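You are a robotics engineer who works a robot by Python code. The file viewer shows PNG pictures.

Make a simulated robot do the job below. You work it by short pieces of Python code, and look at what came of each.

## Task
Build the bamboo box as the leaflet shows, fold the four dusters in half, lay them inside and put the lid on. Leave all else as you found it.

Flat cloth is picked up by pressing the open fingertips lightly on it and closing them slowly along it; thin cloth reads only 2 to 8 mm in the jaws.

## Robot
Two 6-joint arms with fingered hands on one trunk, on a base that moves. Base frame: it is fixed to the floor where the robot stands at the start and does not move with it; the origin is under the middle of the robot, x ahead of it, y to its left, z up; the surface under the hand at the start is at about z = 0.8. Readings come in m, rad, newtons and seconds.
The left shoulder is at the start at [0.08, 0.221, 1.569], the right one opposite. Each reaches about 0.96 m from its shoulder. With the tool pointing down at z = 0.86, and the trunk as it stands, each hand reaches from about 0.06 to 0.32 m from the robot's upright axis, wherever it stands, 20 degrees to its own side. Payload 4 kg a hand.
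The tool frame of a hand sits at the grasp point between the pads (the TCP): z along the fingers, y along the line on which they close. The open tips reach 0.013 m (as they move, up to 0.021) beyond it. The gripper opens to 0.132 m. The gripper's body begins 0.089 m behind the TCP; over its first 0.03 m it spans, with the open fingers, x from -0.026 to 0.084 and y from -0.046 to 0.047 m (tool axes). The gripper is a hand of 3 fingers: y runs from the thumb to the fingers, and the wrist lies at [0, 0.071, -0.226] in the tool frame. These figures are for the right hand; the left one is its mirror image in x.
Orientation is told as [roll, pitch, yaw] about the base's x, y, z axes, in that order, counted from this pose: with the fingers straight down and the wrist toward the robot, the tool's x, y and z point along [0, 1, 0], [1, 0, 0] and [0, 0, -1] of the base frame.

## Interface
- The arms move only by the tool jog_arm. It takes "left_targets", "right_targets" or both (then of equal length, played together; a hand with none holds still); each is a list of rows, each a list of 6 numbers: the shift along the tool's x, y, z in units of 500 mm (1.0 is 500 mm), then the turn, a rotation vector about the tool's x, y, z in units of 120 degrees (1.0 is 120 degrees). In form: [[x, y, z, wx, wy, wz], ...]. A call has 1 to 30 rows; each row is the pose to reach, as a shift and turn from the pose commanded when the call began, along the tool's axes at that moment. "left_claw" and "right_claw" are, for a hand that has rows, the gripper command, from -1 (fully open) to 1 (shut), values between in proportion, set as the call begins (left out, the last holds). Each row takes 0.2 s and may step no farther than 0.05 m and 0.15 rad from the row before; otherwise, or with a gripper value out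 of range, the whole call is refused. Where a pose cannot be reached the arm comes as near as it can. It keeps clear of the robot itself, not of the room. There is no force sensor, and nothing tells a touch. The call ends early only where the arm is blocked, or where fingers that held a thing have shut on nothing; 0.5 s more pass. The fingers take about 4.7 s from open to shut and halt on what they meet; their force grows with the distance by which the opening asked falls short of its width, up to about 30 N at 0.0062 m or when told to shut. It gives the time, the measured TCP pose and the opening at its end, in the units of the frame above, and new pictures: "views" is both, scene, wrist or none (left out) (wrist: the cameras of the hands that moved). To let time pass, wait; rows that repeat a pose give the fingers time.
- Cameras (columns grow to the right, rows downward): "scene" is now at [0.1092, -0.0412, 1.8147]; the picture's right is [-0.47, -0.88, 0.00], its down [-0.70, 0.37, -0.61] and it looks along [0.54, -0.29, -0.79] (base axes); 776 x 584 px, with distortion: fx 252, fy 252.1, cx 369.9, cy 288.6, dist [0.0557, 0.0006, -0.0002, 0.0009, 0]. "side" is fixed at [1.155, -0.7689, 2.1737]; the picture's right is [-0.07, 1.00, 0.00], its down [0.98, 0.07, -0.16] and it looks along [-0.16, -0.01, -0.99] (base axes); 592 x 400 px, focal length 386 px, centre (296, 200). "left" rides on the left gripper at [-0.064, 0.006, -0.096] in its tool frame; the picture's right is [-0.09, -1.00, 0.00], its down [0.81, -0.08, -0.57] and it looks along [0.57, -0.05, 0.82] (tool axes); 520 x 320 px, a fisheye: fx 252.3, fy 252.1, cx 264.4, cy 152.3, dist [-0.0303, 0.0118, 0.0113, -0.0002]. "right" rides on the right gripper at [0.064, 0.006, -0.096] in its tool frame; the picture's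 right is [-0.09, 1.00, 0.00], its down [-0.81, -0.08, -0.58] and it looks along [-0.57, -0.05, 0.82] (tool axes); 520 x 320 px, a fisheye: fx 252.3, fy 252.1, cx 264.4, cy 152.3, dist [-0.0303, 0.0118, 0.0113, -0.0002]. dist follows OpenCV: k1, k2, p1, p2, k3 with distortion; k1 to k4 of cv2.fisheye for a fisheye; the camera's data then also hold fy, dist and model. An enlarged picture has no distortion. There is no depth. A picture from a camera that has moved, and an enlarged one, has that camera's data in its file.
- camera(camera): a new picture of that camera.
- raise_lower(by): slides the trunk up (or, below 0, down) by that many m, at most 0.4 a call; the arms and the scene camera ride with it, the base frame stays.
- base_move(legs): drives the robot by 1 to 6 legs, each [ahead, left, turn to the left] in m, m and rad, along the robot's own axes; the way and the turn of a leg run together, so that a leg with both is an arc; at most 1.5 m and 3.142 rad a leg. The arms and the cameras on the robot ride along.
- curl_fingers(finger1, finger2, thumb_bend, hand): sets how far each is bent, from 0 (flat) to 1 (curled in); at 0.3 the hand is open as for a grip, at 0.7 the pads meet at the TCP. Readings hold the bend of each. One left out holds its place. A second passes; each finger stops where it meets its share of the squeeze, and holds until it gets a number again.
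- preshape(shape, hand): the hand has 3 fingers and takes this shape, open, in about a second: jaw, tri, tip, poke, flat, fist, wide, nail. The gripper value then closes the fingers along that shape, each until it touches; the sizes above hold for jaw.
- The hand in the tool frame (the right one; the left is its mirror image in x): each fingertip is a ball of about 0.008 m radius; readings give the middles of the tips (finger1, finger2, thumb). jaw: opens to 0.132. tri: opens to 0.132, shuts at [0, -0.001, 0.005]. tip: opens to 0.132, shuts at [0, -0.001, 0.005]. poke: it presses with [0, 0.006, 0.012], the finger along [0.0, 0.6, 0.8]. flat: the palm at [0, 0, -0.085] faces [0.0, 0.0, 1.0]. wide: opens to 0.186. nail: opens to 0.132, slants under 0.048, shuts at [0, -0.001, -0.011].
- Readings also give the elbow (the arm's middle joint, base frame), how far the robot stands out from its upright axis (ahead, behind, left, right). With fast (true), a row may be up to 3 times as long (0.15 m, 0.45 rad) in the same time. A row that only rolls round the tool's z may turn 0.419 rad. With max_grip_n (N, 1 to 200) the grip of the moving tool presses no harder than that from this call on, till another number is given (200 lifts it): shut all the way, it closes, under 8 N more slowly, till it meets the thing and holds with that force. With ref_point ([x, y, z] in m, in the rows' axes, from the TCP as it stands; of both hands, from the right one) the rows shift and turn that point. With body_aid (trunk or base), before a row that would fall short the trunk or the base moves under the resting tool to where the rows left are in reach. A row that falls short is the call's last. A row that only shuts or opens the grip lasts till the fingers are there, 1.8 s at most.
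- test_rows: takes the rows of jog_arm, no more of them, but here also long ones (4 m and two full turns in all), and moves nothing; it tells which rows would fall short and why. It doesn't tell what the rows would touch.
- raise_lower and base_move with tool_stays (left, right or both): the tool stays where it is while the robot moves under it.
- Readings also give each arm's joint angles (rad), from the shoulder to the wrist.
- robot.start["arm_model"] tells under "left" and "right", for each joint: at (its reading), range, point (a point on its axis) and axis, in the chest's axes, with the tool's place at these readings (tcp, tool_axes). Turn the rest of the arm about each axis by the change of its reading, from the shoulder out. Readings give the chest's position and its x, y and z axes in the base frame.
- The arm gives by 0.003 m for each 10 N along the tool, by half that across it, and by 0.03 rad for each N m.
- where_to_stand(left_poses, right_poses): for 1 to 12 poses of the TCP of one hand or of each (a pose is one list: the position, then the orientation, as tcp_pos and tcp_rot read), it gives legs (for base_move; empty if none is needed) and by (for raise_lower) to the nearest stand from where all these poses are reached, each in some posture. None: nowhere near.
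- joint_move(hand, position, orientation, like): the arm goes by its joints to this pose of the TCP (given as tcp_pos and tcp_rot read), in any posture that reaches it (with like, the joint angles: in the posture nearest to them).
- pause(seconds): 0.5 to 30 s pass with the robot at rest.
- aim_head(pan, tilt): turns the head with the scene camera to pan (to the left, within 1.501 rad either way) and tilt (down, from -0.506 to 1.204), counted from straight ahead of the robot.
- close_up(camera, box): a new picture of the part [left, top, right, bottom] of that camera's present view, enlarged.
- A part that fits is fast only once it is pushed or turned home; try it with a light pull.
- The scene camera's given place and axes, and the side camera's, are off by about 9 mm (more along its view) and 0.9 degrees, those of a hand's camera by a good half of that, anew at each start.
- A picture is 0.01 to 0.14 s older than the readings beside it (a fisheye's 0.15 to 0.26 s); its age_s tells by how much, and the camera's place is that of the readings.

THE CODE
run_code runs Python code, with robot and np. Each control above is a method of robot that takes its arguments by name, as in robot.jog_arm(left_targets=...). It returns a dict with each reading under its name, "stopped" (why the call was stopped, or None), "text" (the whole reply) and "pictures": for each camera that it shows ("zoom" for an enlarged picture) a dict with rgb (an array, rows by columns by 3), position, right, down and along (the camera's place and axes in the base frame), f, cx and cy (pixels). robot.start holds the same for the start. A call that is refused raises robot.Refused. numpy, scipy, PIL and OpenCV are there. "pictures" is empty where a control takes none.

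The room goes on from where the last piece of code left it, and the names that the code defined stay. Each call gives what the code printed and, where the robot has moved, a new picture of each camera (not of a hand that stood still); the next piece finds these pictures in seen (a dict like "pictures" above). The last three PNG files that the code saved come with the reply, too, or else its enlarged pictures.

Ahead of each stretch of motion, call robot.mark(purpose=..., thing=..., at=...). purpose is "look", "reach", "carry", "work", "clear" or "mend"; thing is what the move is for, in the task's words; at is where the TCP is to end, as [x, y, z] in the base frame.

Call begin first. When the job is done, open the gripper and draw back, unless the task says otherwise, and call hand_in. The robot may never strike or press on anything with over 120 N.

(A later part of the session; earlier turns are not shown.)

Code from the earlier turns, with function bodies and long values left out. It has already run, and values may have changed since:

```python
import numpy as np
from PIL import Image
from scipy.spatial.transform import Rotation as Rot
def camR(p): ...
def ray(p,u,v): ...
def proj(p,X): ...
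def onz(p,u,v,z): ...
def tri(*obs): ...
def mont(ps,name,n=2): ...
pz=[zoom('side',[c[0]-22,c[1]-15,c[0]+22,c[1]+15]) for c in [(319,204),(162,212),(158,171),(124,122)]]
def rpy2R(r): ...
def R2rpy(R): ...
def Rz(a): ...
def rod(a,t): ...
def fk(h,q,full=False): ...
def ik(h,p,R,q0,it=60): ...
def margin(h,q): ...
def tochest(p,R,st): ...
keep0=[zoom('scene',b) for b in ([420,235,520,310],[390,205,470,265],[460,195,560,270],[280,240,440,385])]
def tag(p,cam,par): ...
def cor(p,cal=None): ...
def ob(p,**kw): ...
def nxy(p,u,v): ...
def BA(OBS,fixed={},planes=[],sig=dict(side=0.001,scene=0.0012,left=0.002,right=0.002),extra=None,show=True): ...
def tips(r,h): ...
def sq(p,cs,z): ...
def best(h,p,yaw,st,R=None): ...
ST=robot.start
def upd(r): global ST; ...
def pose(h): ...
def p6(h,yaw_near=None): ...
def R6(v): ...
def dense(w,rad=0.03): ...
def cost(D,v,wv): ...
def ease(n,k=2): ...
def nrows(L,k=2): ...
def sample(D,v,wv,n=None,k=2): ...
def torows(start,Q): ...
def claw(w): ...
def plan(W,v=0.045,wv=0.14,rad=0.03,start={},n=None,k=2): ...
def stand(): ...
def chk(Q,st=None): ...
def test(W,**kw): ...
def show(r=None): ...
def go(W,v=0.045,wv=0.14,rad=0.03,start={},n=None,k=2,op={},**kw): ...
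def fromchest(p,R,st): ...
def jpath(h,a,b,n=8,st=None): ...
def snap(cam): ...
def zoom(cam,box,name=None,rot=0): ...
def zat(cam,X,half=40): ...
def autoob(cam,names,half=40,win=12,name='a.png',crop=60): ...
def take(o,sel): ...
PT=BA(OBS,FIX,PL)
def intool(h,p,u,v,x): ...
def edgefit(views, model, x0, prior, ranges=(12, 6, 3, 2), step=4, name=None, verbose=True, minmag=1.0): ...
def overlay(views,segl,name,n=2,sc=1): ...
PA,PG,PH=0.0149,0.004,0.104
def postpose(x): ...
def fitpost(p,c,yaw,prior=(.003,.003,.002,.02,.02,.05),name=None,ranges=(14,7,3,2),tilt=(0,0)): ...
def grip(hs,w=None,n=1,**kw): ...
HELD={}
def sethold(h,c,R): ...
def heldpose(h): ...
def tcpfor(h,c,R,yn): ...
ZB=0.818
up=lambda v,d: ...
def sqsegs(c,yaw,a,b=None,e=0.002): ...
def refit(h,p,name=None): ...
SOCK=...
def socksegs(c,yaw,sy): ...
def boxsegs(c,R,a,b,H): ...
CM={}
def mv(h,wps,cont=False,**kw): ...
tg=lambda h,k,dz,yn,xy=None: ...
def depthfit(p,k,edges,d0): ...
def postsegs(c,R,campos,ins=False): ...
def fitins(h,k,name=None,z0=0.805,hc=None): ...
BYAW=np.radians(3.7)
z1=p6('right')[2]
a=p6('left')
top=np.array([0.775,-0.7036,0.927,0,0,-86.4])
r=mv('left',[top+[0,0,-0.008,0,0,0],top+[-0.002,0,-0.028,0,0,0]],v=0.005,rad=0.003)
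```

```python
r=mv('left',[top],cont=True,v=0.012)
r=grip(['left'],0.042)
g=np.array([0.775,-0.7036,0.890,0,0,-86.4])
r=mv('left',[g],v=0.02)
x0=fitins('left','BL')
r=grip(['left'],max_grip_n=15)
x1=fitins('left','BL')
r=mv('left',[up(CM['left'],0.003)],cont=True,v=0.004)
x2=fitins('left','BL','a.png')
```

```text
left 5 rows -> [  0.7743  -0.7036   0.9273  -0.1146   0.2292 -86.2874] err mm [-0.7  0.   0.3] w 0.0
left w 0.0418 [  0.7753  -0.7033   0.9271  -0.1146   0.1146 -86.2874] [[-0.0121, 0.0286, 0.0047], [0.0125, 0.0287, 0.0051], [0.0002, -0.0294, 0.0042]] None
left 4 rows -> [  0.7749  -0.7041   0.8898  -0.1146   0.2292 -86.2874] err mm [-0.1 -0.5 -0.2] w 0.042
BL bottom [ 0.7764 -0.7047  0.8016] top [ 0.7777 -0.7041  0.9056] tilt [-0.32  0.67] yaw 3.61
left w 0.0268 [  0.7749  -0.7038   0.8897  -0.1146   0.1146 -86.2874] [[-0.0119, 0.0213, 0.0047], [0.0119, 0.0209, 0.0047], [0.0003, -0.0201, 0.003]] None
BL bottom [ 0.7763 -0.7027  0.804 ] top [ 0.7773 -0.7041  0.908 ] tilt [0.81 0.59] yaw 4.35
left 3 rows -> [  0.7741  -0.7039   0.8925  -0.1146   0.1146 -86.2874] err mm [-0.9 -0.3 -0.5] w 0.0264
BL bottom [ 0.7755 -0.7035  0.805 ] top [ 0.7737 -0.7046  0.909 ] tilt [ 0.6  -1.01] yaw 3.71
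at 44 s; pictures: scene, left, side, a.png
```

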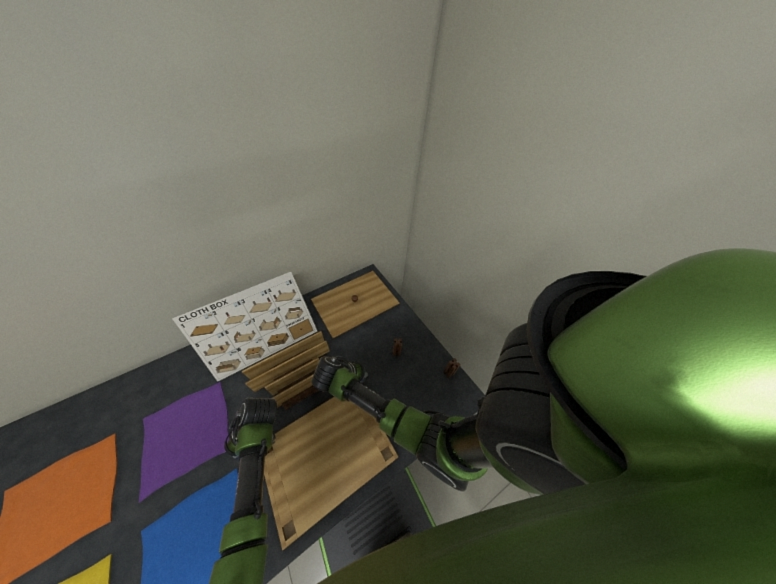

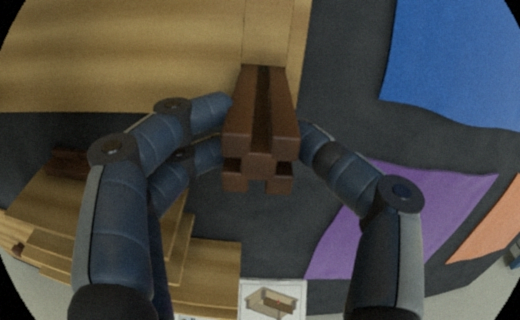

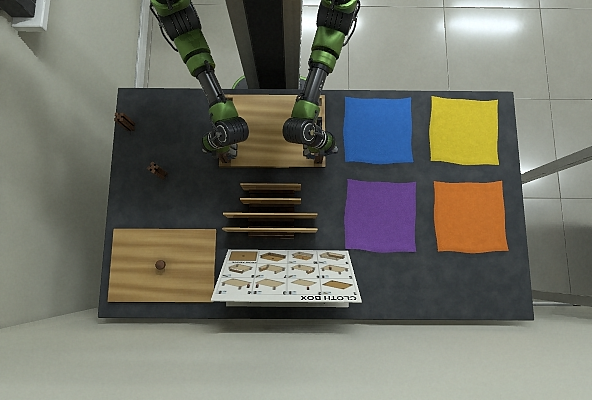

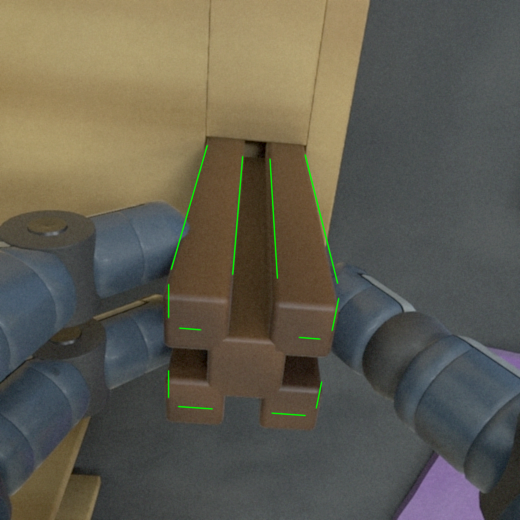

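```python
def fitins(h,k,name=None,z0=0.805,xy=None,tilt=(0,0)):
    snap(h); p=zoom(h,[170,20,360,230]); cp=cor(p)['position']
    x=edgefit([p],lambda x:[postsegs(*postpose(x),cp,True)],[*(SOCK[k] if xy is None else xy),z0,*tilt,BYAW],(.001,.001,.004,.02,.02,.02),name=name,ranges=(18,12,6,3,2),verbose=True)
    cb,R=postpose(x); print(k,'bottom',cb,'top',cb+R[:,2]*PH,'tilt',np.degrees(x[3:5]).round(2),'yaw',np.degrees(x[5]).round(2)); return x
x2=fitins('left','BL','a.png',z0=0.807,xy=(0.7755,-0.7036),tilt=(0,0.005))
```

```text
edgefit n 150 med |r| px 0.41 inl 0.89
BL bottom [ 0.7753 -0.703   0.8068] top [ 0.7766 -0.7042  0.9107] tilt [0.66 0.7 ] yaw 4.24
at 44 s; pictures: a.png
```

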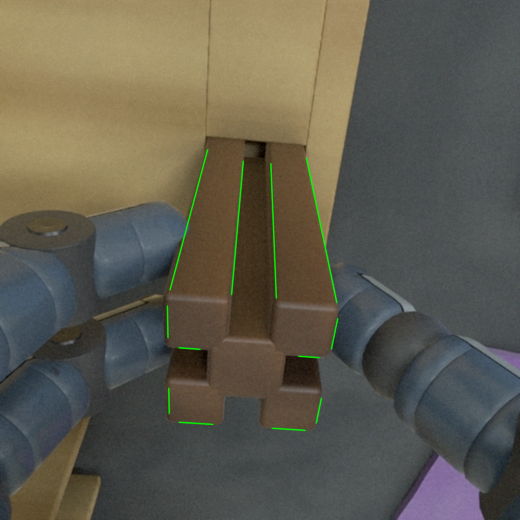

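```python
robot.mark(purpose='work',thing='seat back-left post',at=[0.775,-0.7036,0.889])
r=mv('left',[up(CM['left'],-0.0045)],cont=True,v=0.004)
robot.mark(purpose='clear',thing='back posts',at=[0.775,-0.7036,0.95])
r=grip(['left','right'],0.046)
a=p6('left',-87); b=p6('right',93)
P3=np.array([0.8654,-1.2606]); P4=np.array([0.6952,-1.4013])
W=dict(left=[up(a,0.06),(0.74,-0.56,0.97,0,0,-90),(0.70,-0.44,0.98,0,0,-90)],right=[up(b,0.058)+[0,0,0,0,0,4],(*P3,0.955,0,0,148),(*P3,0.925,0,0,148)])
rows,Q=plan(W,rad=0.025); chk(Q); print(robot.test_rows(**rows)['text'])
robot.mark(purpose='reach',thing='third corner post',at=[*P3,0.925])
r=go(W,rad=0.025)
snap('right'); qR=zoom('right',[180,20,350,200]); xr=fitpost(qR,(*P3,0.798),-32,name='a.png')
```

```text
left 3 rows -> [  0.7744  -0.7038   0.889   -0.1146   0.1146 -86.2874] err mm [-0.6 -0.2  0.5] w 0.0264
left w 0.0466 [  0.7743  -0.7039   0.8884  -0.1146   0.2292 -86.2874] [[-0.0119, 0.0305, 0.0046], [0.012, 0.0317, 0.0052], [0.0002, -0.0311, 0.0042]] None
right w 0.0455 [ 0.7953 -1.0336  0.8829  0.1146 -1.0886 94.0224] [[0.0121, 0.0305, 0.0054], [-0.0119, 0.0313, 0.0056], [0.0006, -0.0318, 0.0043]] None
left 10 margins 0.29 0.23 0.27 0.36 0.46 0.55 0.57 0.58 0.59 0.60 q [ 0.73 -0.26  0.    1.96 -0.53 -1.24 -2.25]
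right 10 margins 0.23 0.19 0.31 0.46 0.61 0.75 0.66 0.39 0.25 0.26 q [ 0.25 -0.14  0.    1.69 -0.25 -0.9  -2.74]
every row is in reach
left fingertips at the last pose, as now bent (base frame): [[0.689, -0.47, 0.974], [0.713, -0.471, 0.974], [0.701, -0.408, 0.975]]
right fingertips at the last pose, as now bent (base frame): [[0.832, -1.254, 0.92], [0.845, -1.234, 0.919], [0.892, -1.277, 0.921]]
left 10 rows -> [  0.7003  -0.4395   0.979    0.      -0.2292 -90.1836] err mm [ 0.3  0.5 -1. ] w 0.0471
right 10 rows -> [  0.8643  -1.2609   0.9246  -0.1719  -0.1146 147.5939] err mm [-1.1 -0.3 -0.4] w 0.0453
edgefit n 1 med |r| px 0.03 inl 1.00
post bottom [ 0.8662 -1.2612  0.798 ] top [ 0.8663 -1.2613  0.902 ] tilt [0.04 0.05] yaw -31.79
at 49 s; pictures: scene, right, left, side, a.png
```

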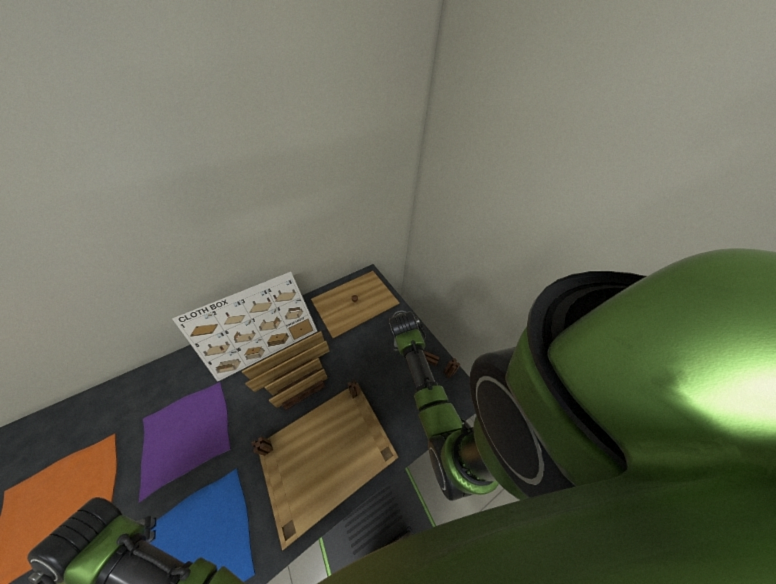

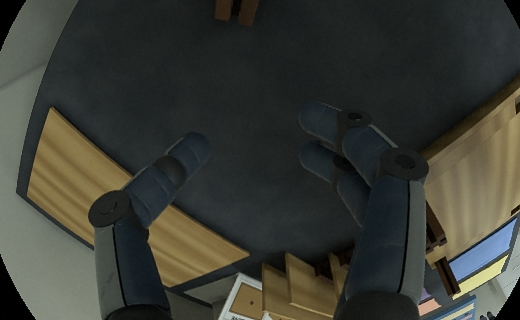

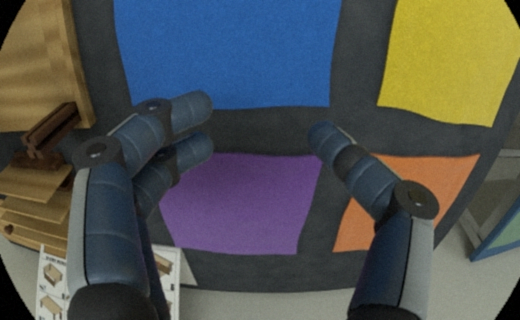

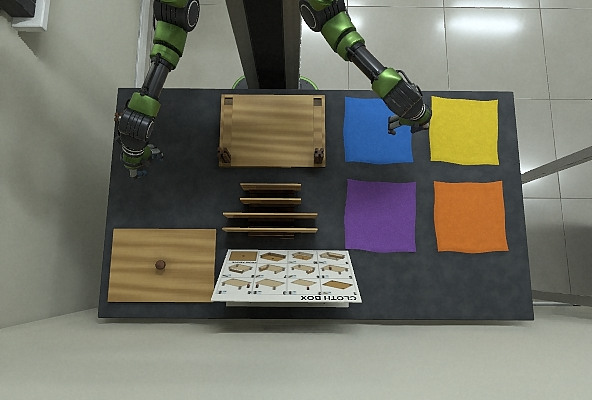

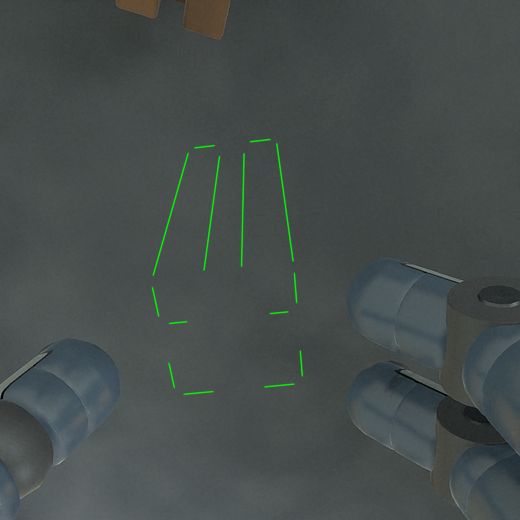

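```python
snap('side'); snap('scene')
f1=zoom('side',[100,100,200,200]); f2=zoom('scene',[400,325,480,390]); f3=zoom('right',[170,0,310,80])
Image.fromarray(f1['rgb']).save('a.png'); Image.fromarray(f2['rgb']).save('b.png'); Image.fromarray(f3['rgb']).save('c.png')
print(Q['right'].round(3))
```

```text
[[  0.795  -1.034   0.9     0.115  -1.089  95.2  ]
 [  0.797  -1.038   0.933   0.112  -1.067  98.481]
 [  0.807  -1.07    0.943   0.096  -0.913 106.086]
 [  0.817  -1.105   0.945   0.079  -0.747 113.691]
 [  0.828  -1.139   0.947   0.061  -0.582 121.295]
 [  0.839  -1.174   0.95    0.044  -0.416 128.9  ]
 [  0.849  -1.208   0.952   0.026  -0.25  136.505]
 [  0.86   -1.243   0.954   0.009  -0.085 144.11 ]
 [  0.865  -1.261   0.939   0.      0.    148.   ]
 [  0.865  -1.261   0.925   0.      0.    148.   ]]
at 49 s; pictures: a.png, b.png, c.png
```

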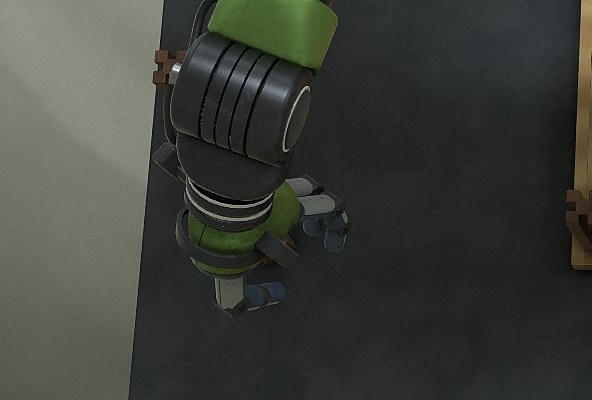

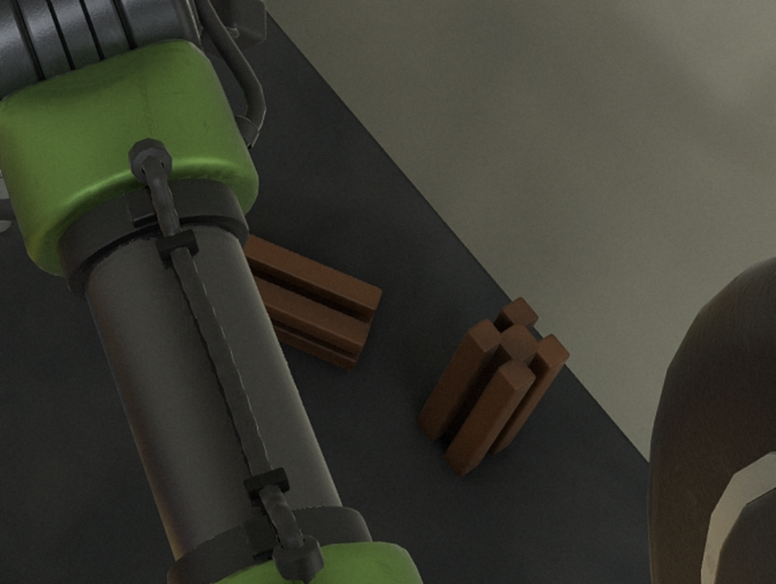

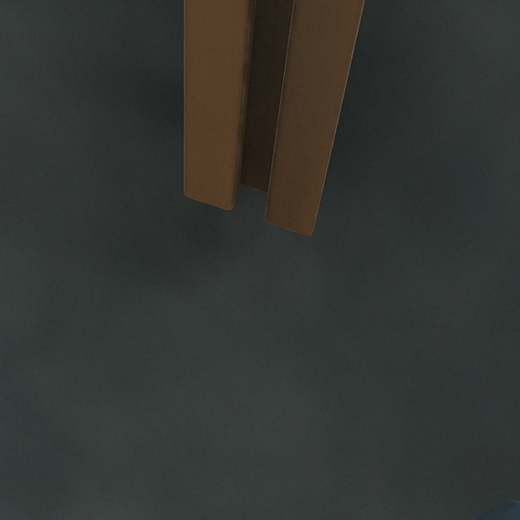

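```python
ZT=0.799
A1=onz(cor(f3),184,196,ZT+0.0295);A2=onz(cor(f3),315,237,ZT+0.0295); A3=onz(cor(f3),184,0,ZT+0.0295); A4=onz(cor(f3),365,0,ZT+0.0295)
B1=onz(cor(f2),382,290,ZT+0.0295); B2=onz(cor(f2),368,324,ZT+0.0295)
print(A1,A2,np.linalg.norm(A1-A2),B1,B2,np.linalg.norm(B1-B2))
A=(A1+A2)/2; B=(B1+B2)/2; print(np.linalg.norm(A-B),np.degrees(np.arctan2(*(A-B)[[1,0]])),np.degrees(np.arctan2(*(A-(A3+A4)/2)[[1,0]])))
ua=np.arctan2(*(A-B)[[1,0]]); u=np.array([np.cos(ua),np.sin(ua),0]); Z=np.array([0,0,1.])
th=np.radians(42)
zt_=-(np.cos(th)*Z+np.sin(th)*u); xt_=np.sin(th)*Z-np.cos(th)*u; Rg=np.array([xt_,np.cross(zt_,xt_),zt_]).T
eg=np.degrees(R2rpy(Rg)); print(eg)
tipc=np.r_[(A-0.028*u)[:2],0]; Pg=tipc-0.0045*zt_; Pg[2]=ZT+0.0222
G=np.r_[Pg,eg]; print(G)
# post frame (z = u, bottom at B)
Rp=np.array([Z,np.cross(u,Z),u]).T; cb=np.r_[(A-PH*u)[:2],ZT+0.0149]
HELD['right']=(Rg.T@(cb-Pg),Rg.T@Rp)
for kk in range(4): print(kk,tcpfor('right',(*SOCK['FL'],ZB+0.016),Rz(BYAW+kk*np.pi/2),180))
```

```text
[ 0.8556 -1.3243  0.8285] [ 0.8382 -1.301   0.8285] 0.029088565041664113 [ 0.7586 -1.3968  0.8285] [ 0.7485 -1.3815  0.8285] 0.018315005847927293
0.12071136759697713 39.322611419301964 40.65471215223638
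[ 42.       0.     129.3226]
[  0.8276  -1.3285   0.8212  42.       0.     129.3226]
0 [  0.5623  -0.7159   0.913  -48.       0.     273.7   ]
1 [  0.5545  -0.7091   0.913  -48.       0.       3.7   ]
2 [  0.5477  -0.7169   0.913  -48.       0.      93.7   ]
3 [  0.5555  -0.7237   0.913  -48.       0.     183.7   ]
at 49 s; pictures: none, as the robot has not moved
```

```python
B2=onz(cor(f2),360,347,ZT+0.0295); B=(B1+B2)/2; print(B,np.linalg.norm(B1-B2),np.linalg.norm(A-B))
def lying(x):
    uu=np.array([np.cos(x[2]),np.sin(x[2]),0]); w=np.cross(Z,uu); c=np.r_[x[:2],x[3]]
    f=lambda s,t:c+s*uu+t*w
    s1=[[f(-0.003,t),f(-0.035,t)] for t in(PA,-PA,PG,-PG)]+[[f(0,sg*0.006),f(0,sg*0.013)] for sg in(1,-1)]
    L=x[4]
    s2=[[f(-L+0.003,t),f(-L+0.04,t)] for t in(-PA,PG,-PG)]+[[f(-L,sg*0.006),f(-L,sg*0.013)] for sg in(1,-1)]
    return [np.array(s1),np.array(s2)]
x=edgefit([f3,f2],lying,[*A[:2],np.radians(40.5),ZT+0.0292,0.112],[.003,.003,.03,.001,.01],ranges=(14,8,4,2),name='a.png'); print(x,np.degrees(x[2]))
```

```text
[ 0.75   -1.3844  0.8285] 0.030197801350511245 0.12052578623724952
edgefit n 113 med |r| px 0.20 inl 0.81
[ 0.8461 -1.3143  0.6376  0.8432  0.1112] 36.533992114377064
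at 49 s; pictures: a.png
```

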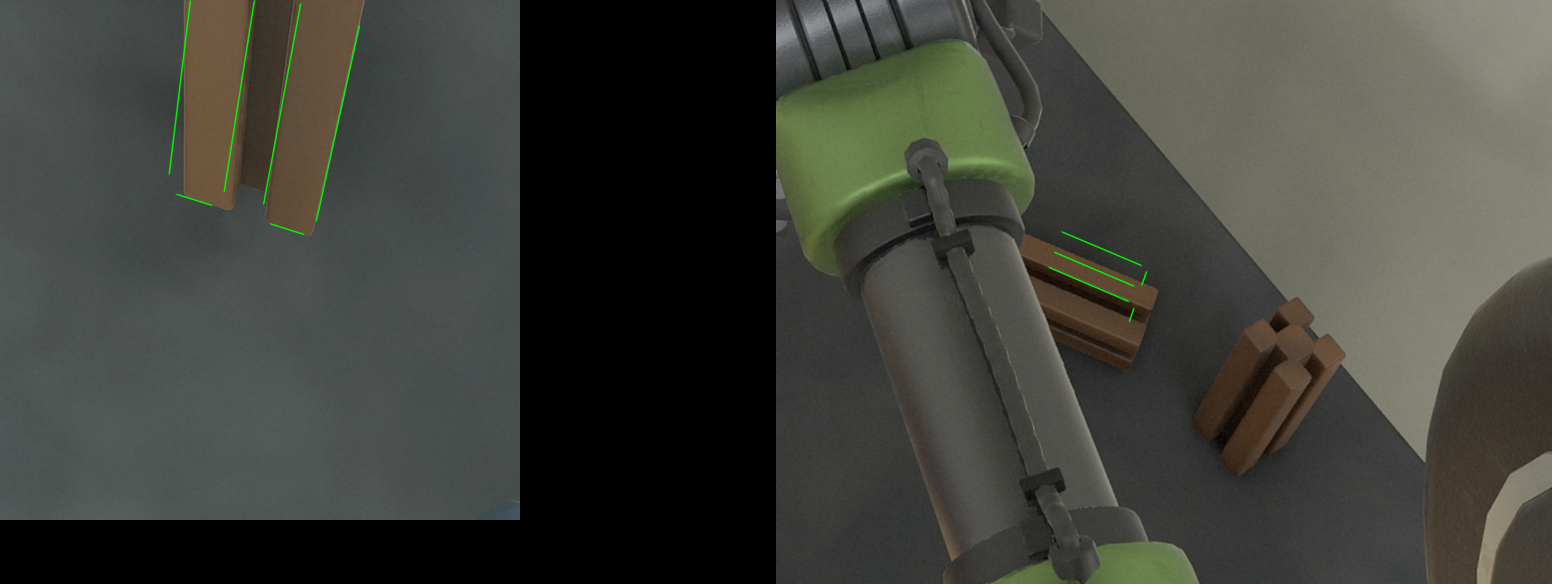

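```python
pr_=snap('right'); snap('scene'); snap('side')
plate=np.array([[PT[a],PT[b]] for a,b in[('BNR','BFR'),('BFR','BFL'),('BFL','BNL'),('BNL','BNR')]])
segs=np.concatenate([boxsegs(np.r_[P4,ZT],Rz(np.radians(3.3)),PA,PA,PH),boxsegs(np.r_[P3,ZT],Rz(np.radians(-32)),PA,PA,PH),boxsegs(np.r_[SOCK['BR'],0.804],Rz(BYAW),PA,PA,PH),boxsegs(np.r_[SOCK['BL'],0.804],Rz(BYAW),PA,PA,PH),np.array([[PT['s1L'],PT['s1R']],[PT['l2L'],PT['l2R']]])])
overlay([pr_],[segs],'a.png',sc=2)
f2=zoom('scene',[400,325,480,390]); f4=zoom('scene',[330,360,410,470]); overlay([f2,f4],[segs,np.concatenate([segs,plate])],'b.png')
f1=zoom('side',[100,100,200,200]); f5=zoom('side',[205,85,340,175]); overlay([f1,f5],[segs,np.concatenate([segs,plate])],'c.png',sc=1.3)
print(ST['text'])
```

```text
time: 48.3
left_tcp_pos: [0.7003, -0.4395, 0.979]
left_tcp_rot: [0.0, -0.004, -1.574]
left_gripper_width: 0.0471
left_shape: jaw
left_bend: [0.56, 0.56, 0.55]
left_fingertips: [[-0.0119, 0.031, 0.0044], [0.012, 0.0317, 0.0052], [0.0002, -0.0311, 0.0042]]
left_joint angles: [0.721, -0.246, 0.0, 1.957, -0.529, -1.25, -2.243]
left_elbow: [0.44, -0.736, 1.196]
right_tcp_pos: [0.8643, -1.2609, 0.9246]
right_tcp_rot: [-0.003, -0.002, 2.576]
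right_gripper_width: 0.0453
right_shape: jaw
right_bend: [0.56, 0.56, 0.56]
right_fingertips: [[0.0117, 0.0305, 0.0052], [-0.0119, 0.0313, 0.0056], [0.0006, -0.0318, 0.0043]]
right_joint angles: [0.248, -0.122, 0.0, 1.684, -0.253, -0.904, -2.735]
right_elbow: [0.472, -1.14, 1.192]
left joints allow a turn about the tool's z of: [0.524, -1.222]
right joints allow a turn about the tool's z of: [1.92, -0.175]
trunk travel left (down, up): [-0.821, 0.019]
robot x, y, heading: [0.4032, -0.9207, -0.001]
stands out: [0.53, 0.29, 0.55, 0.42]
chest position: [0.4024, -0.9207, 1.5687]
chest axes: [[1.0, -0.002, -0.0011], [0.002, 1.0, -0.0002], [0.0011, 0.0002, 1.0]]
head pan, tilt: [-0.487, 0.909]
at 49 s; pictures: a.png, b.png, c.png
```

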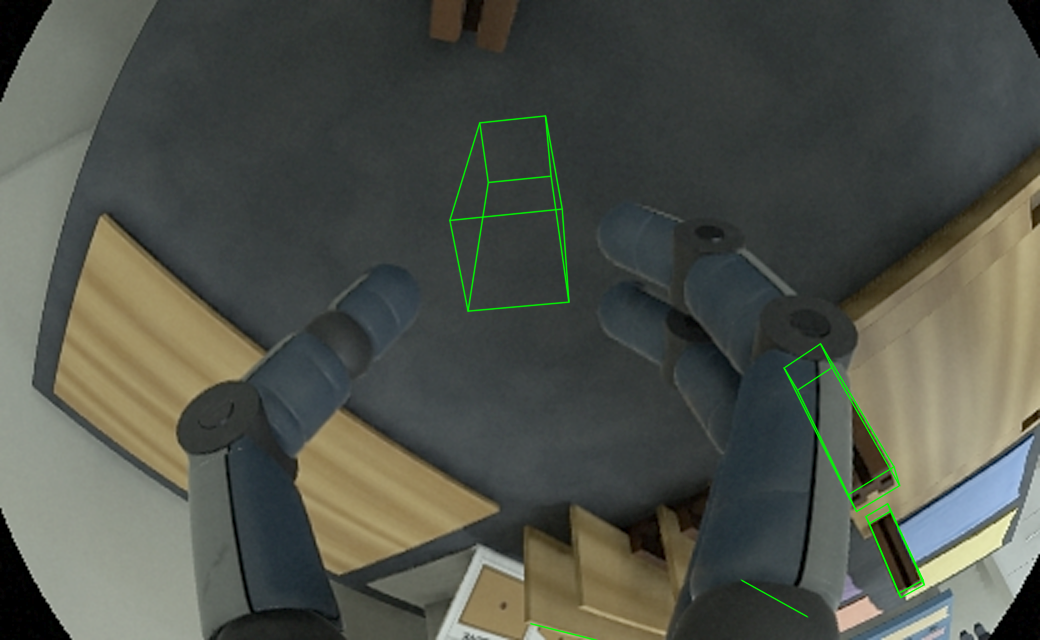

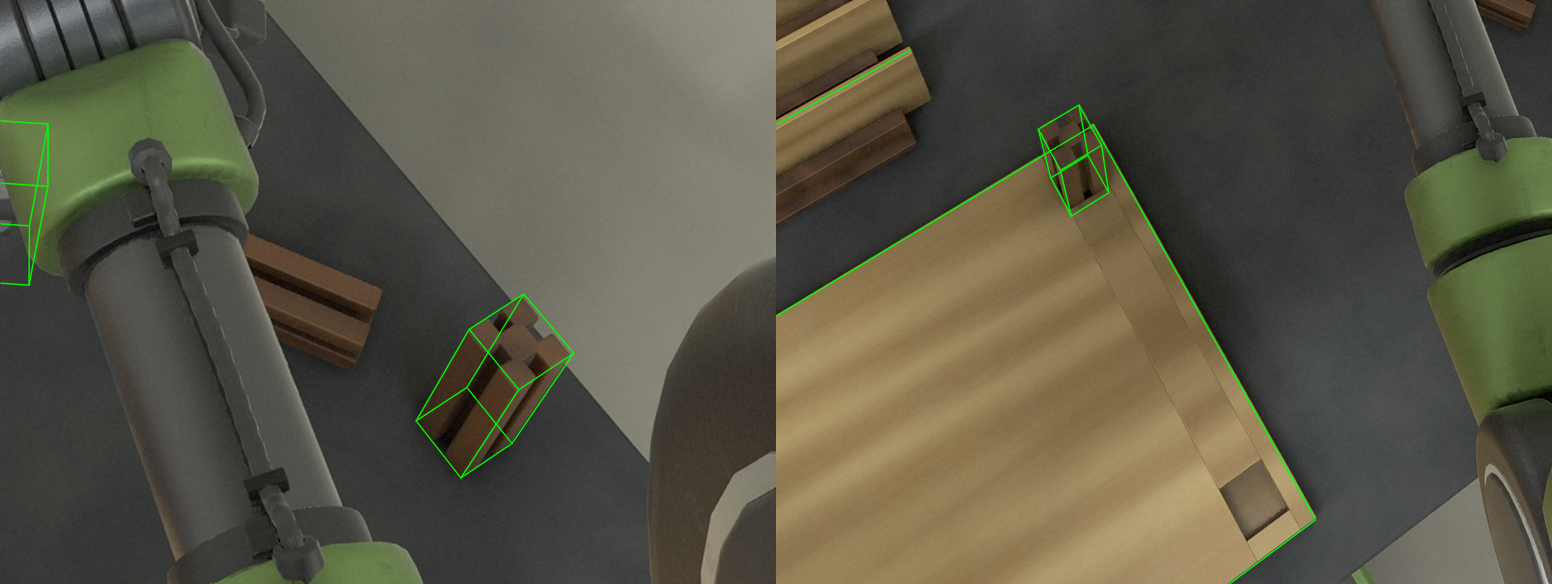

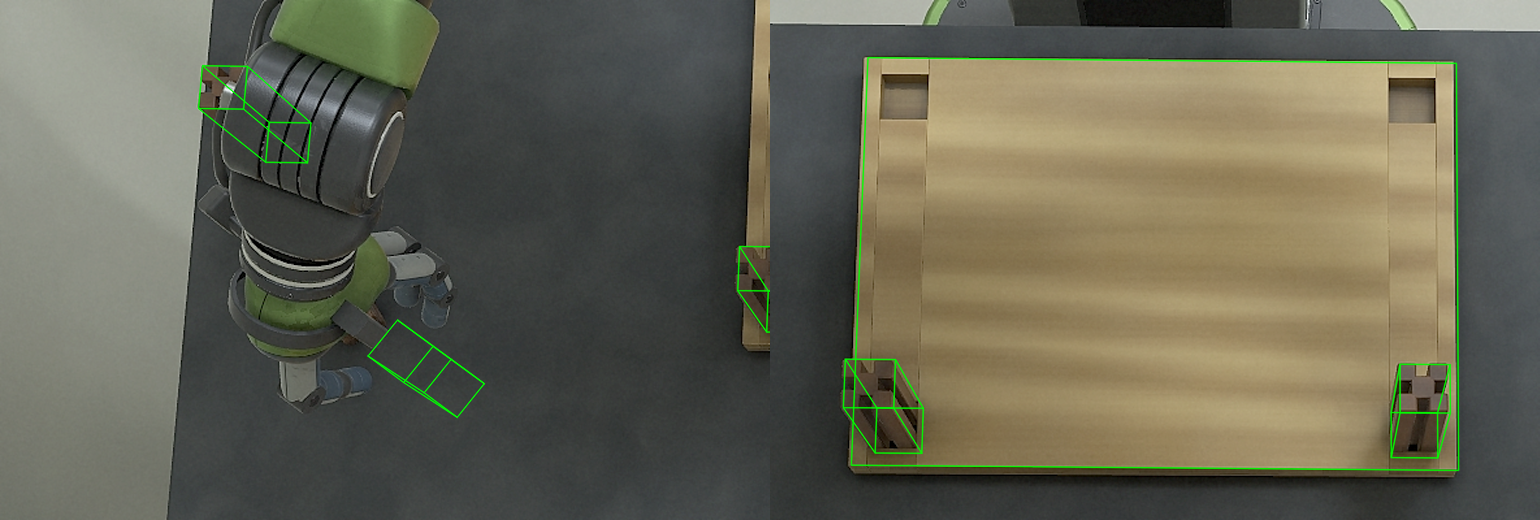

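```python
print(tri((cor(pz[2]),228,151),(cor(keep0[2]),321,175)),tri((cor(pz[3]),226,130),(cor(keep0[2]),646,248)))
segs=np.concatenate([boxsegs(np.r_[P4,ZT],Rz(np.radians(3.3)),PA,PA,PH),boxsegs(np.r_[P3,ZT],Rz(np.radians(-32)),PA,PA,PH)])
overlay([keep0[2],pz[2]],[segs,segs],'a.png')
f6=zoom('side',[130,150,166,178]); f7=zoom('right',[200,0,280,40]); f8=zoom('scene',[415,340,455,370])
uu=np.array([np.cos(0.7),np.sin(0.7),0]); Rp=np.array([Z,np.cross(uu,Z),uu]).T
sg=boxsegs(np.r_[(A-PH*uu)[:2],ZT+0.0149],Rp,PA,PA,PH)
overlay([f6,f7,f8],[sg]*3,'b.png',n=3)
```

```text
(array([ 0.8656, -1.2599,  0.9044]), [0.000285511844148988, 0.00028551184414913895]) (array([ 0.6955, -1.4013,  0.9029]), [0.00011389411781813477, 0.00011389411781805606])
at 49 s; pictures: a.png
```

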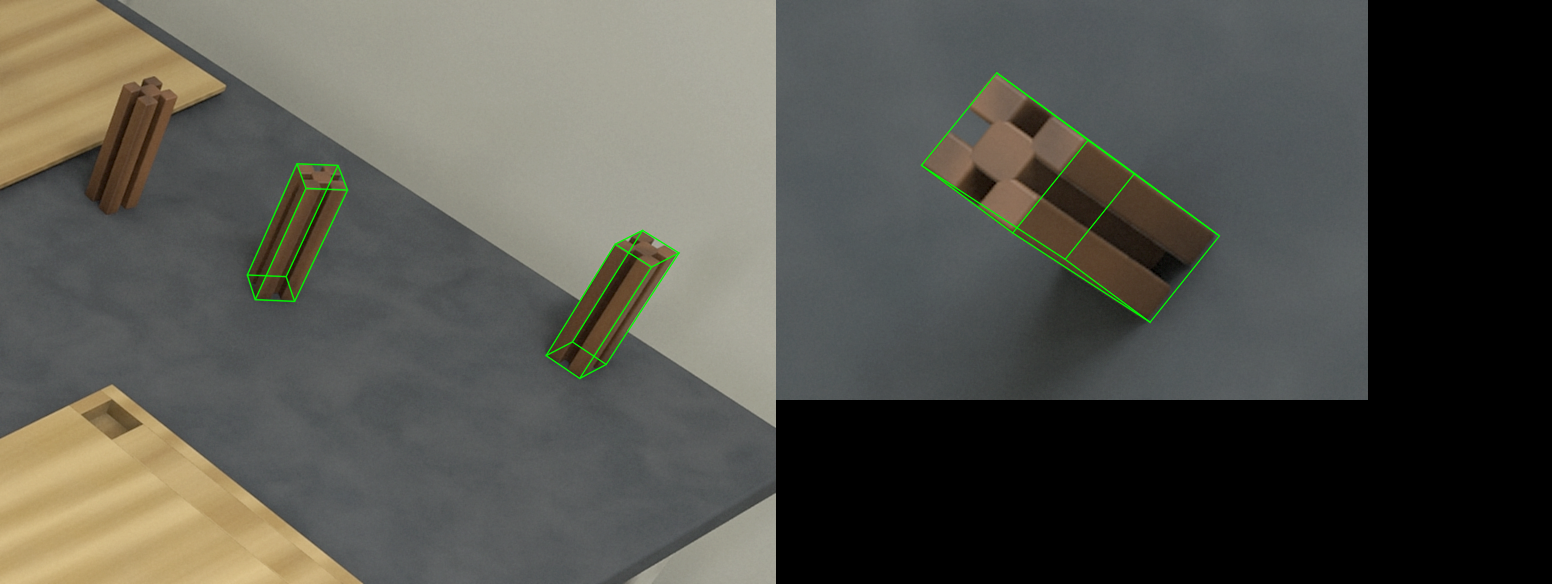

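View /workdir/runs/start0/b.png

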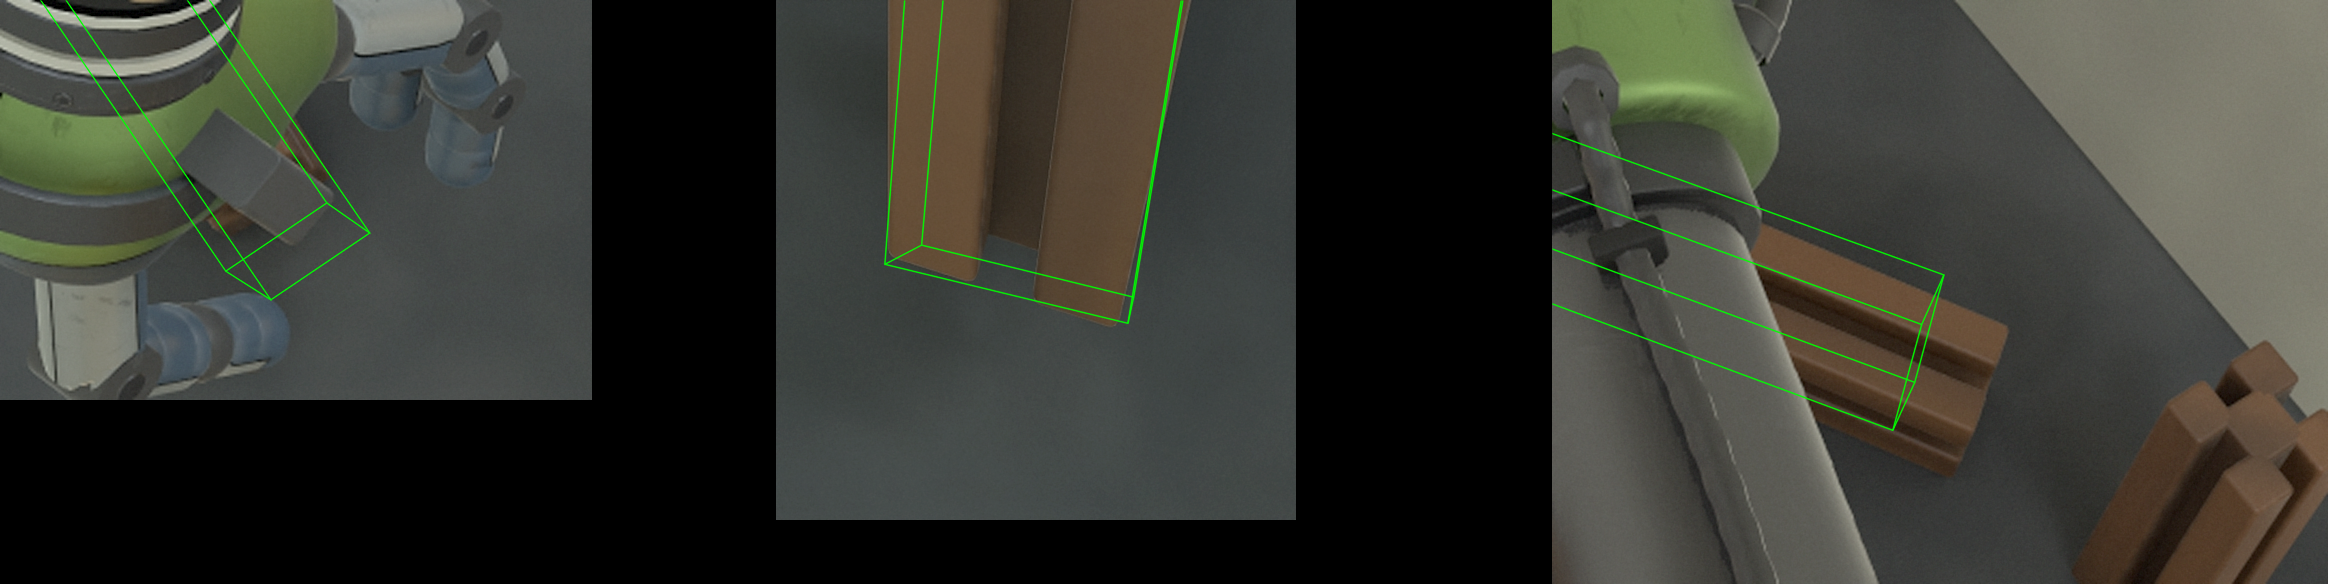

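```python
def lyingB(x):
    uu=np.array([np.cos(x[2]),np.sin(x[2]),0]); w=np.cross(Z,uu); c=np.r_[x[:2],ZT+0.0293]; f=lambda s,t:c+s*uu+t*w
    return [np.array([[f(0.003,t),f(0.04,t)] for t in(-PA,PG,-PG)]+[[f(0,sg*0.006),f(0,sg*0.013)] for sg in(1,-1)])]
x=edgefit([f8],lyingB,[*B[:2],np.radians(37)],[.002,.002,.05],ranges=(10,6,3,2),name='a.png'); print(x,np.degrees(x[2]))
def lygrasp(Bxy,ua):
    u=np.array([np.cos(ua),np.sin(ua),0]); zt_=-(np.cos(th)*Z+np.sin(th)*u); xt_=np.sin(th)*Z-np.cos(th)*u; Rg=np.array([xt_,np.cross(zt_,xt_),zt_]).T
    Pg=np.r_[Bxy,0]+0.076*u-0.0045*zt_; Pg[2]=ZT+0.0222; return np.r_[Pg,np.degrees(R2rpy(Rg))],u
G,u=lygrasp(x[:2],x[2]); LB=x
pre=G+np.r_[0.012*u+0.045*Z,0,0,0]; print(G,pre)
W=dict(right=[pre+np.r_[0.01*u+0.035*Z,0,0,0],pre]); rows,Q=plan(W,v=0.025,wv=0.08); chk(Q)
print(best('right',G[:3],G[5],stand(),R6(G)))
T=np.array([0.5555,-0.7237,0.913,-48,0,183.7]); print(best('right',T[:3],T[5],stand(),R6(T)),best('right',T[:3]-[0,0,.03],T[5],stand(),R6(T)))
print(robot.test_rows(**plan(dict(right=[pre,G]),wv=0.3,v=0.1)[0])['text'])
print(robot.test_rows(**plan(dict(right=[(0.75,-1.2,0.97,0,0,150),(0.62,-0.95,0.97,-35,0,175),up(T,0.03),up(T,-0.03)]),wv=0.3,v=0.1)[0])['text'])
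```

```text
edgefit n 87 med |r| px 0.82 inl 0.87
[ 0.7497 -1.3854  0.6397] 36.65067717903302
[  0.8131  -1.3383   0.8212  42.      -0.     126.6507] [  0.8227  -1.3311   0.8662  42.      -0.     126.6507]
right 13 margins 0.30 0.36 0.42 0.47 0.52 0.56 0.59 0.62 0.65 0.69 0.68 0.71 0.73 q [ 0.1   0.23  0.    0.9  -1.03 -1.28 -2.19]
(np.float64(0.5323766057885652), array([ 0.1178,  0.3387,  0.    ,  0.5673, -1.1096, -1.1532, -1.9862]))
(np.float64(0.32527539638920744), array([-1.5422, -0.2847,  0.    ,  1.5643, -1.0807, -0.7242, -0.6936])) (np.float64(0.3249774309878317), array([-1.5425, -0.2487,  0.    ,  1.4389, -1.1759, -0.6862, -0.5685]))
every row is in reach
right fingertips at the last pose, as now bent (base frame): [[0.785, -1.321, 0.825], [0.799, -1.31, 0.809], [0.831, -1.365, 0.818]]
every row is in reach
right fingertips at the last pose, as now bent (base frame): [[0.523, -0.73, 0.869], [0.522, -0.714, 0.887], [0.585, -0.719, 0.879]]
at 49 s; pictures: scene, side, a.png
```

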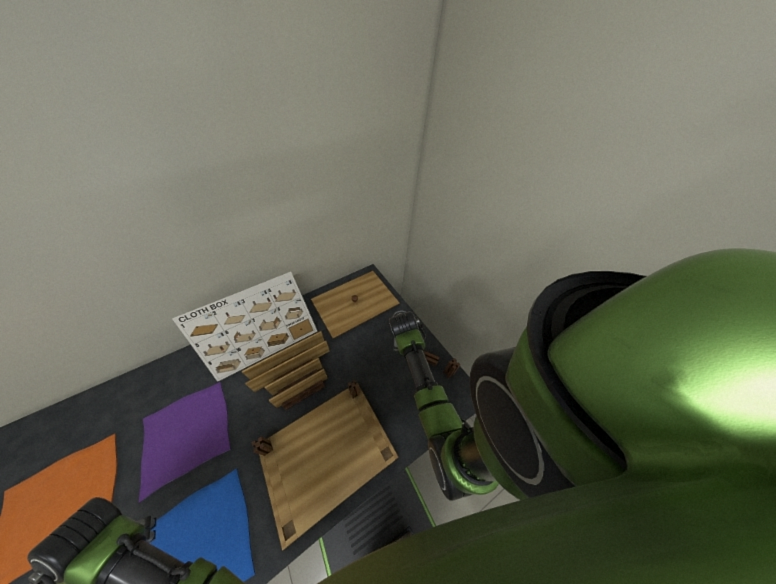

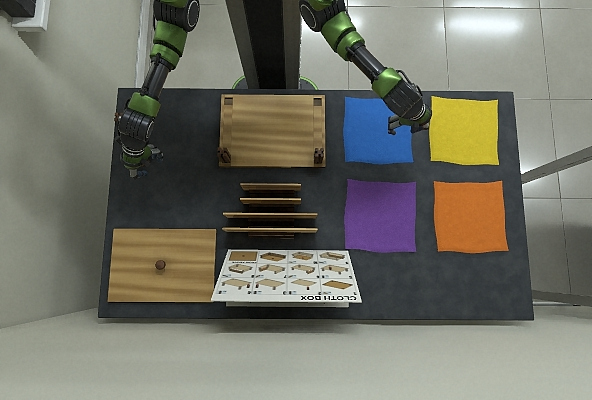

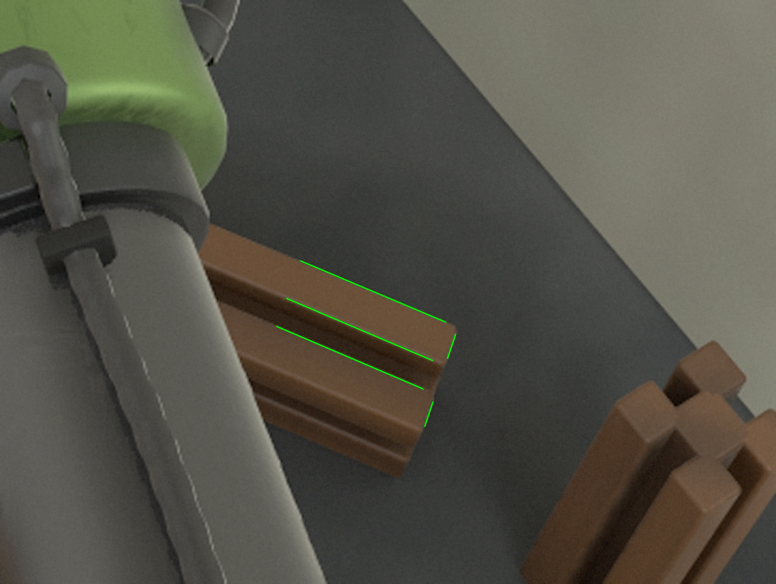

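```python
robot.mark(purpose='mend',thing='fallen corner post',at=list(G[:3]))
r=go(W,v=0.025,wv=0.08,op=dict(right=0.05))
snap('right'); qR=zoom('right',[170,20,360,210])
def lyingF(x):
    uu=np.array([np.cos(x[2]),np.sin(x[2]),0]); w=np.cross(Z,uu); c=np.r_[x[:2],x[3]]; f=lambda s,t:c+s*uu+t*w
    return [np.array([[f(0.003,t),f(PH-0.003,t)] for t in(PA,-PA,PG,-PG)]+[[f(s,sg*0.006),f(s,sg*0.013)] for sg in(1,-1) for s in(0,PH)])]
x=edgefit([qR],lyingF,[*LB,ZT+0.0292],[.003,.003,.05,.001],ranges=(12,6,3,2),name='a.png'); print(x,np.degrees(x[2]))
```

```text
right 13 rows -> [  0.8237  -1.331    0.8658  41.9978   0.1146 127.0247] err mm [ 1.   0.1 -0.4] w 0.0491
edgefit n 123 med |r| px 0.16 inl 0.80
[ 0.7494 -1.3861  0.6344  0.828 ] 36.35042730956401
at 52 s; pictures: scene, right, side, a.png
```

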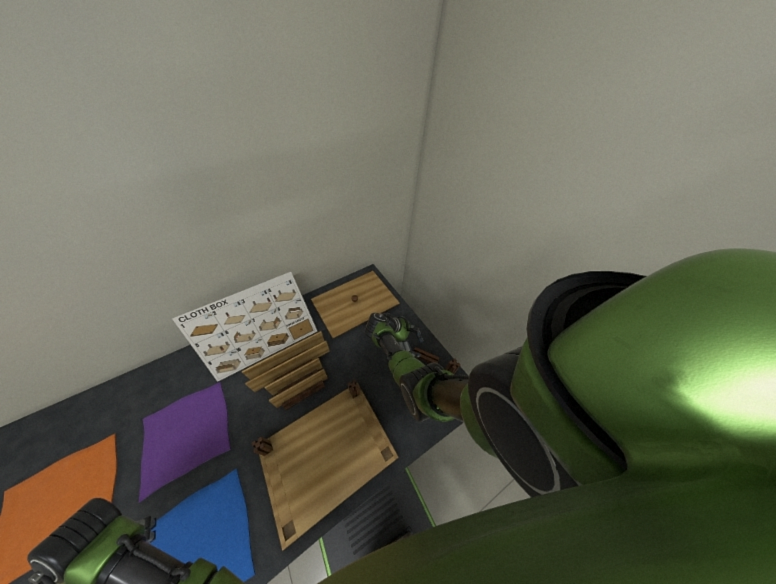

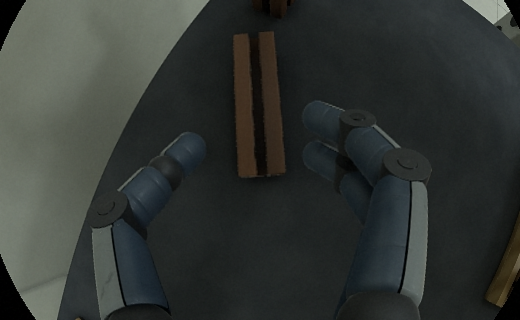

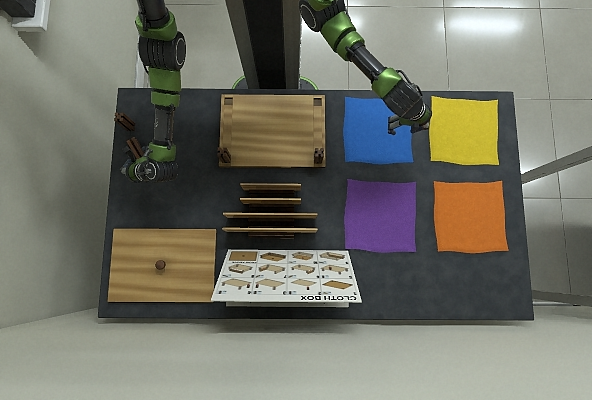

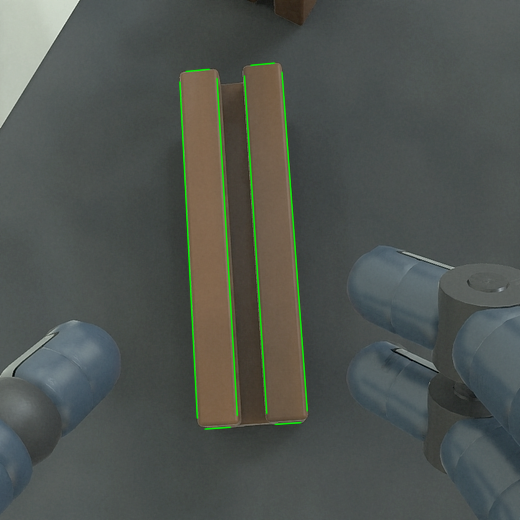

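```python
LB=x[:3]; G,u=lygrasp(LB[:2],LB[2]); G[2]=ZT+0.0213
r=mv('right',[G+np.r_[0.002*u+0.015*Z,0,0,0],G],v=0.011,rad=0.008)
print(tips(ST,'right'))
r=grip(['right'],max_grip_n=15)
snap('right'); qR=zoom('right',[170,10,360,220])
# full 6-dof fit of the post in the hand
def facesegs(c,R):
    a=PA-0.0007; s=[[(a,t,0.003),(a,t,PH-0.003)] for t in(PA,-PA,PG,-PG)]+[[(PA-0.0003,sg*0.006,0.0005),(PA-0.0003,sg*0.013,0.0005)] for sg in(1,-1)]
    s+=[[(-PA+0.0003,sg*0.006,PH-0.0003),(-PA+0.0003,sg*0.013,PH-0.0003)] for sg in(1,-1)]
    s+=[[(PA-0.002,sg*PA,PH-0.0008),(PG+0.002,sg*PA,PH-0.0008)] for sg in(1,-1)]
    return np.array(s)@R.T+c
def fitany(p,c,R,name=None,f=facesegs,prior=(.002,.002,.002,.03,.03,.03),ranges=(14,8,4,2)):
    ps=lambda x:(c+x[:3],Rot.from_rotvec(x[3:]).as_matrix()@R)
    x=edgefit([p],lambda x:[f(*ps(x))],np.zeros(6),prior,name=name,ranges=ranges); print('delta mm',(x[:3]*1000).round(1),'deg',np.degrees(x[3:]).round(2)); return ps(x)
c,R=fitany(qR,np.r_[LB[:2],ZT+0.0155],np.array([Z,np.cross(u,Z),u]).T,'a.png'); sethold('right',c,R)
```

```text
right 7 rows -> [  0.8126  -1.3396   0.8214  42.1124  -0.2292 126.108 ] err mm [-0.4 -0.3  1.1] w 0.0493
[[ 0.7836 -1.3213  0.8243]
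 [ 0.7982 -1.3102  0.8102]
 [ 0.8299 -1.3688  0.8182]]
right w 0.0306 [  0.813   -1.3393   0.8204  42.1124  -0.2292 125.9934] [[0.0111, 0.0216, 0.0052], [-0.0109, 0.0245, 0.0032], [-0.0003, -0.0203, 0.0035]] None
edgefit n 118 med |r| px 0.45 inl 0.71
delta mm [2.4 0.6 4.7] deg [9.88 8.08 3.71]
at 56 s; pictures: scene, right, side, a.png
```

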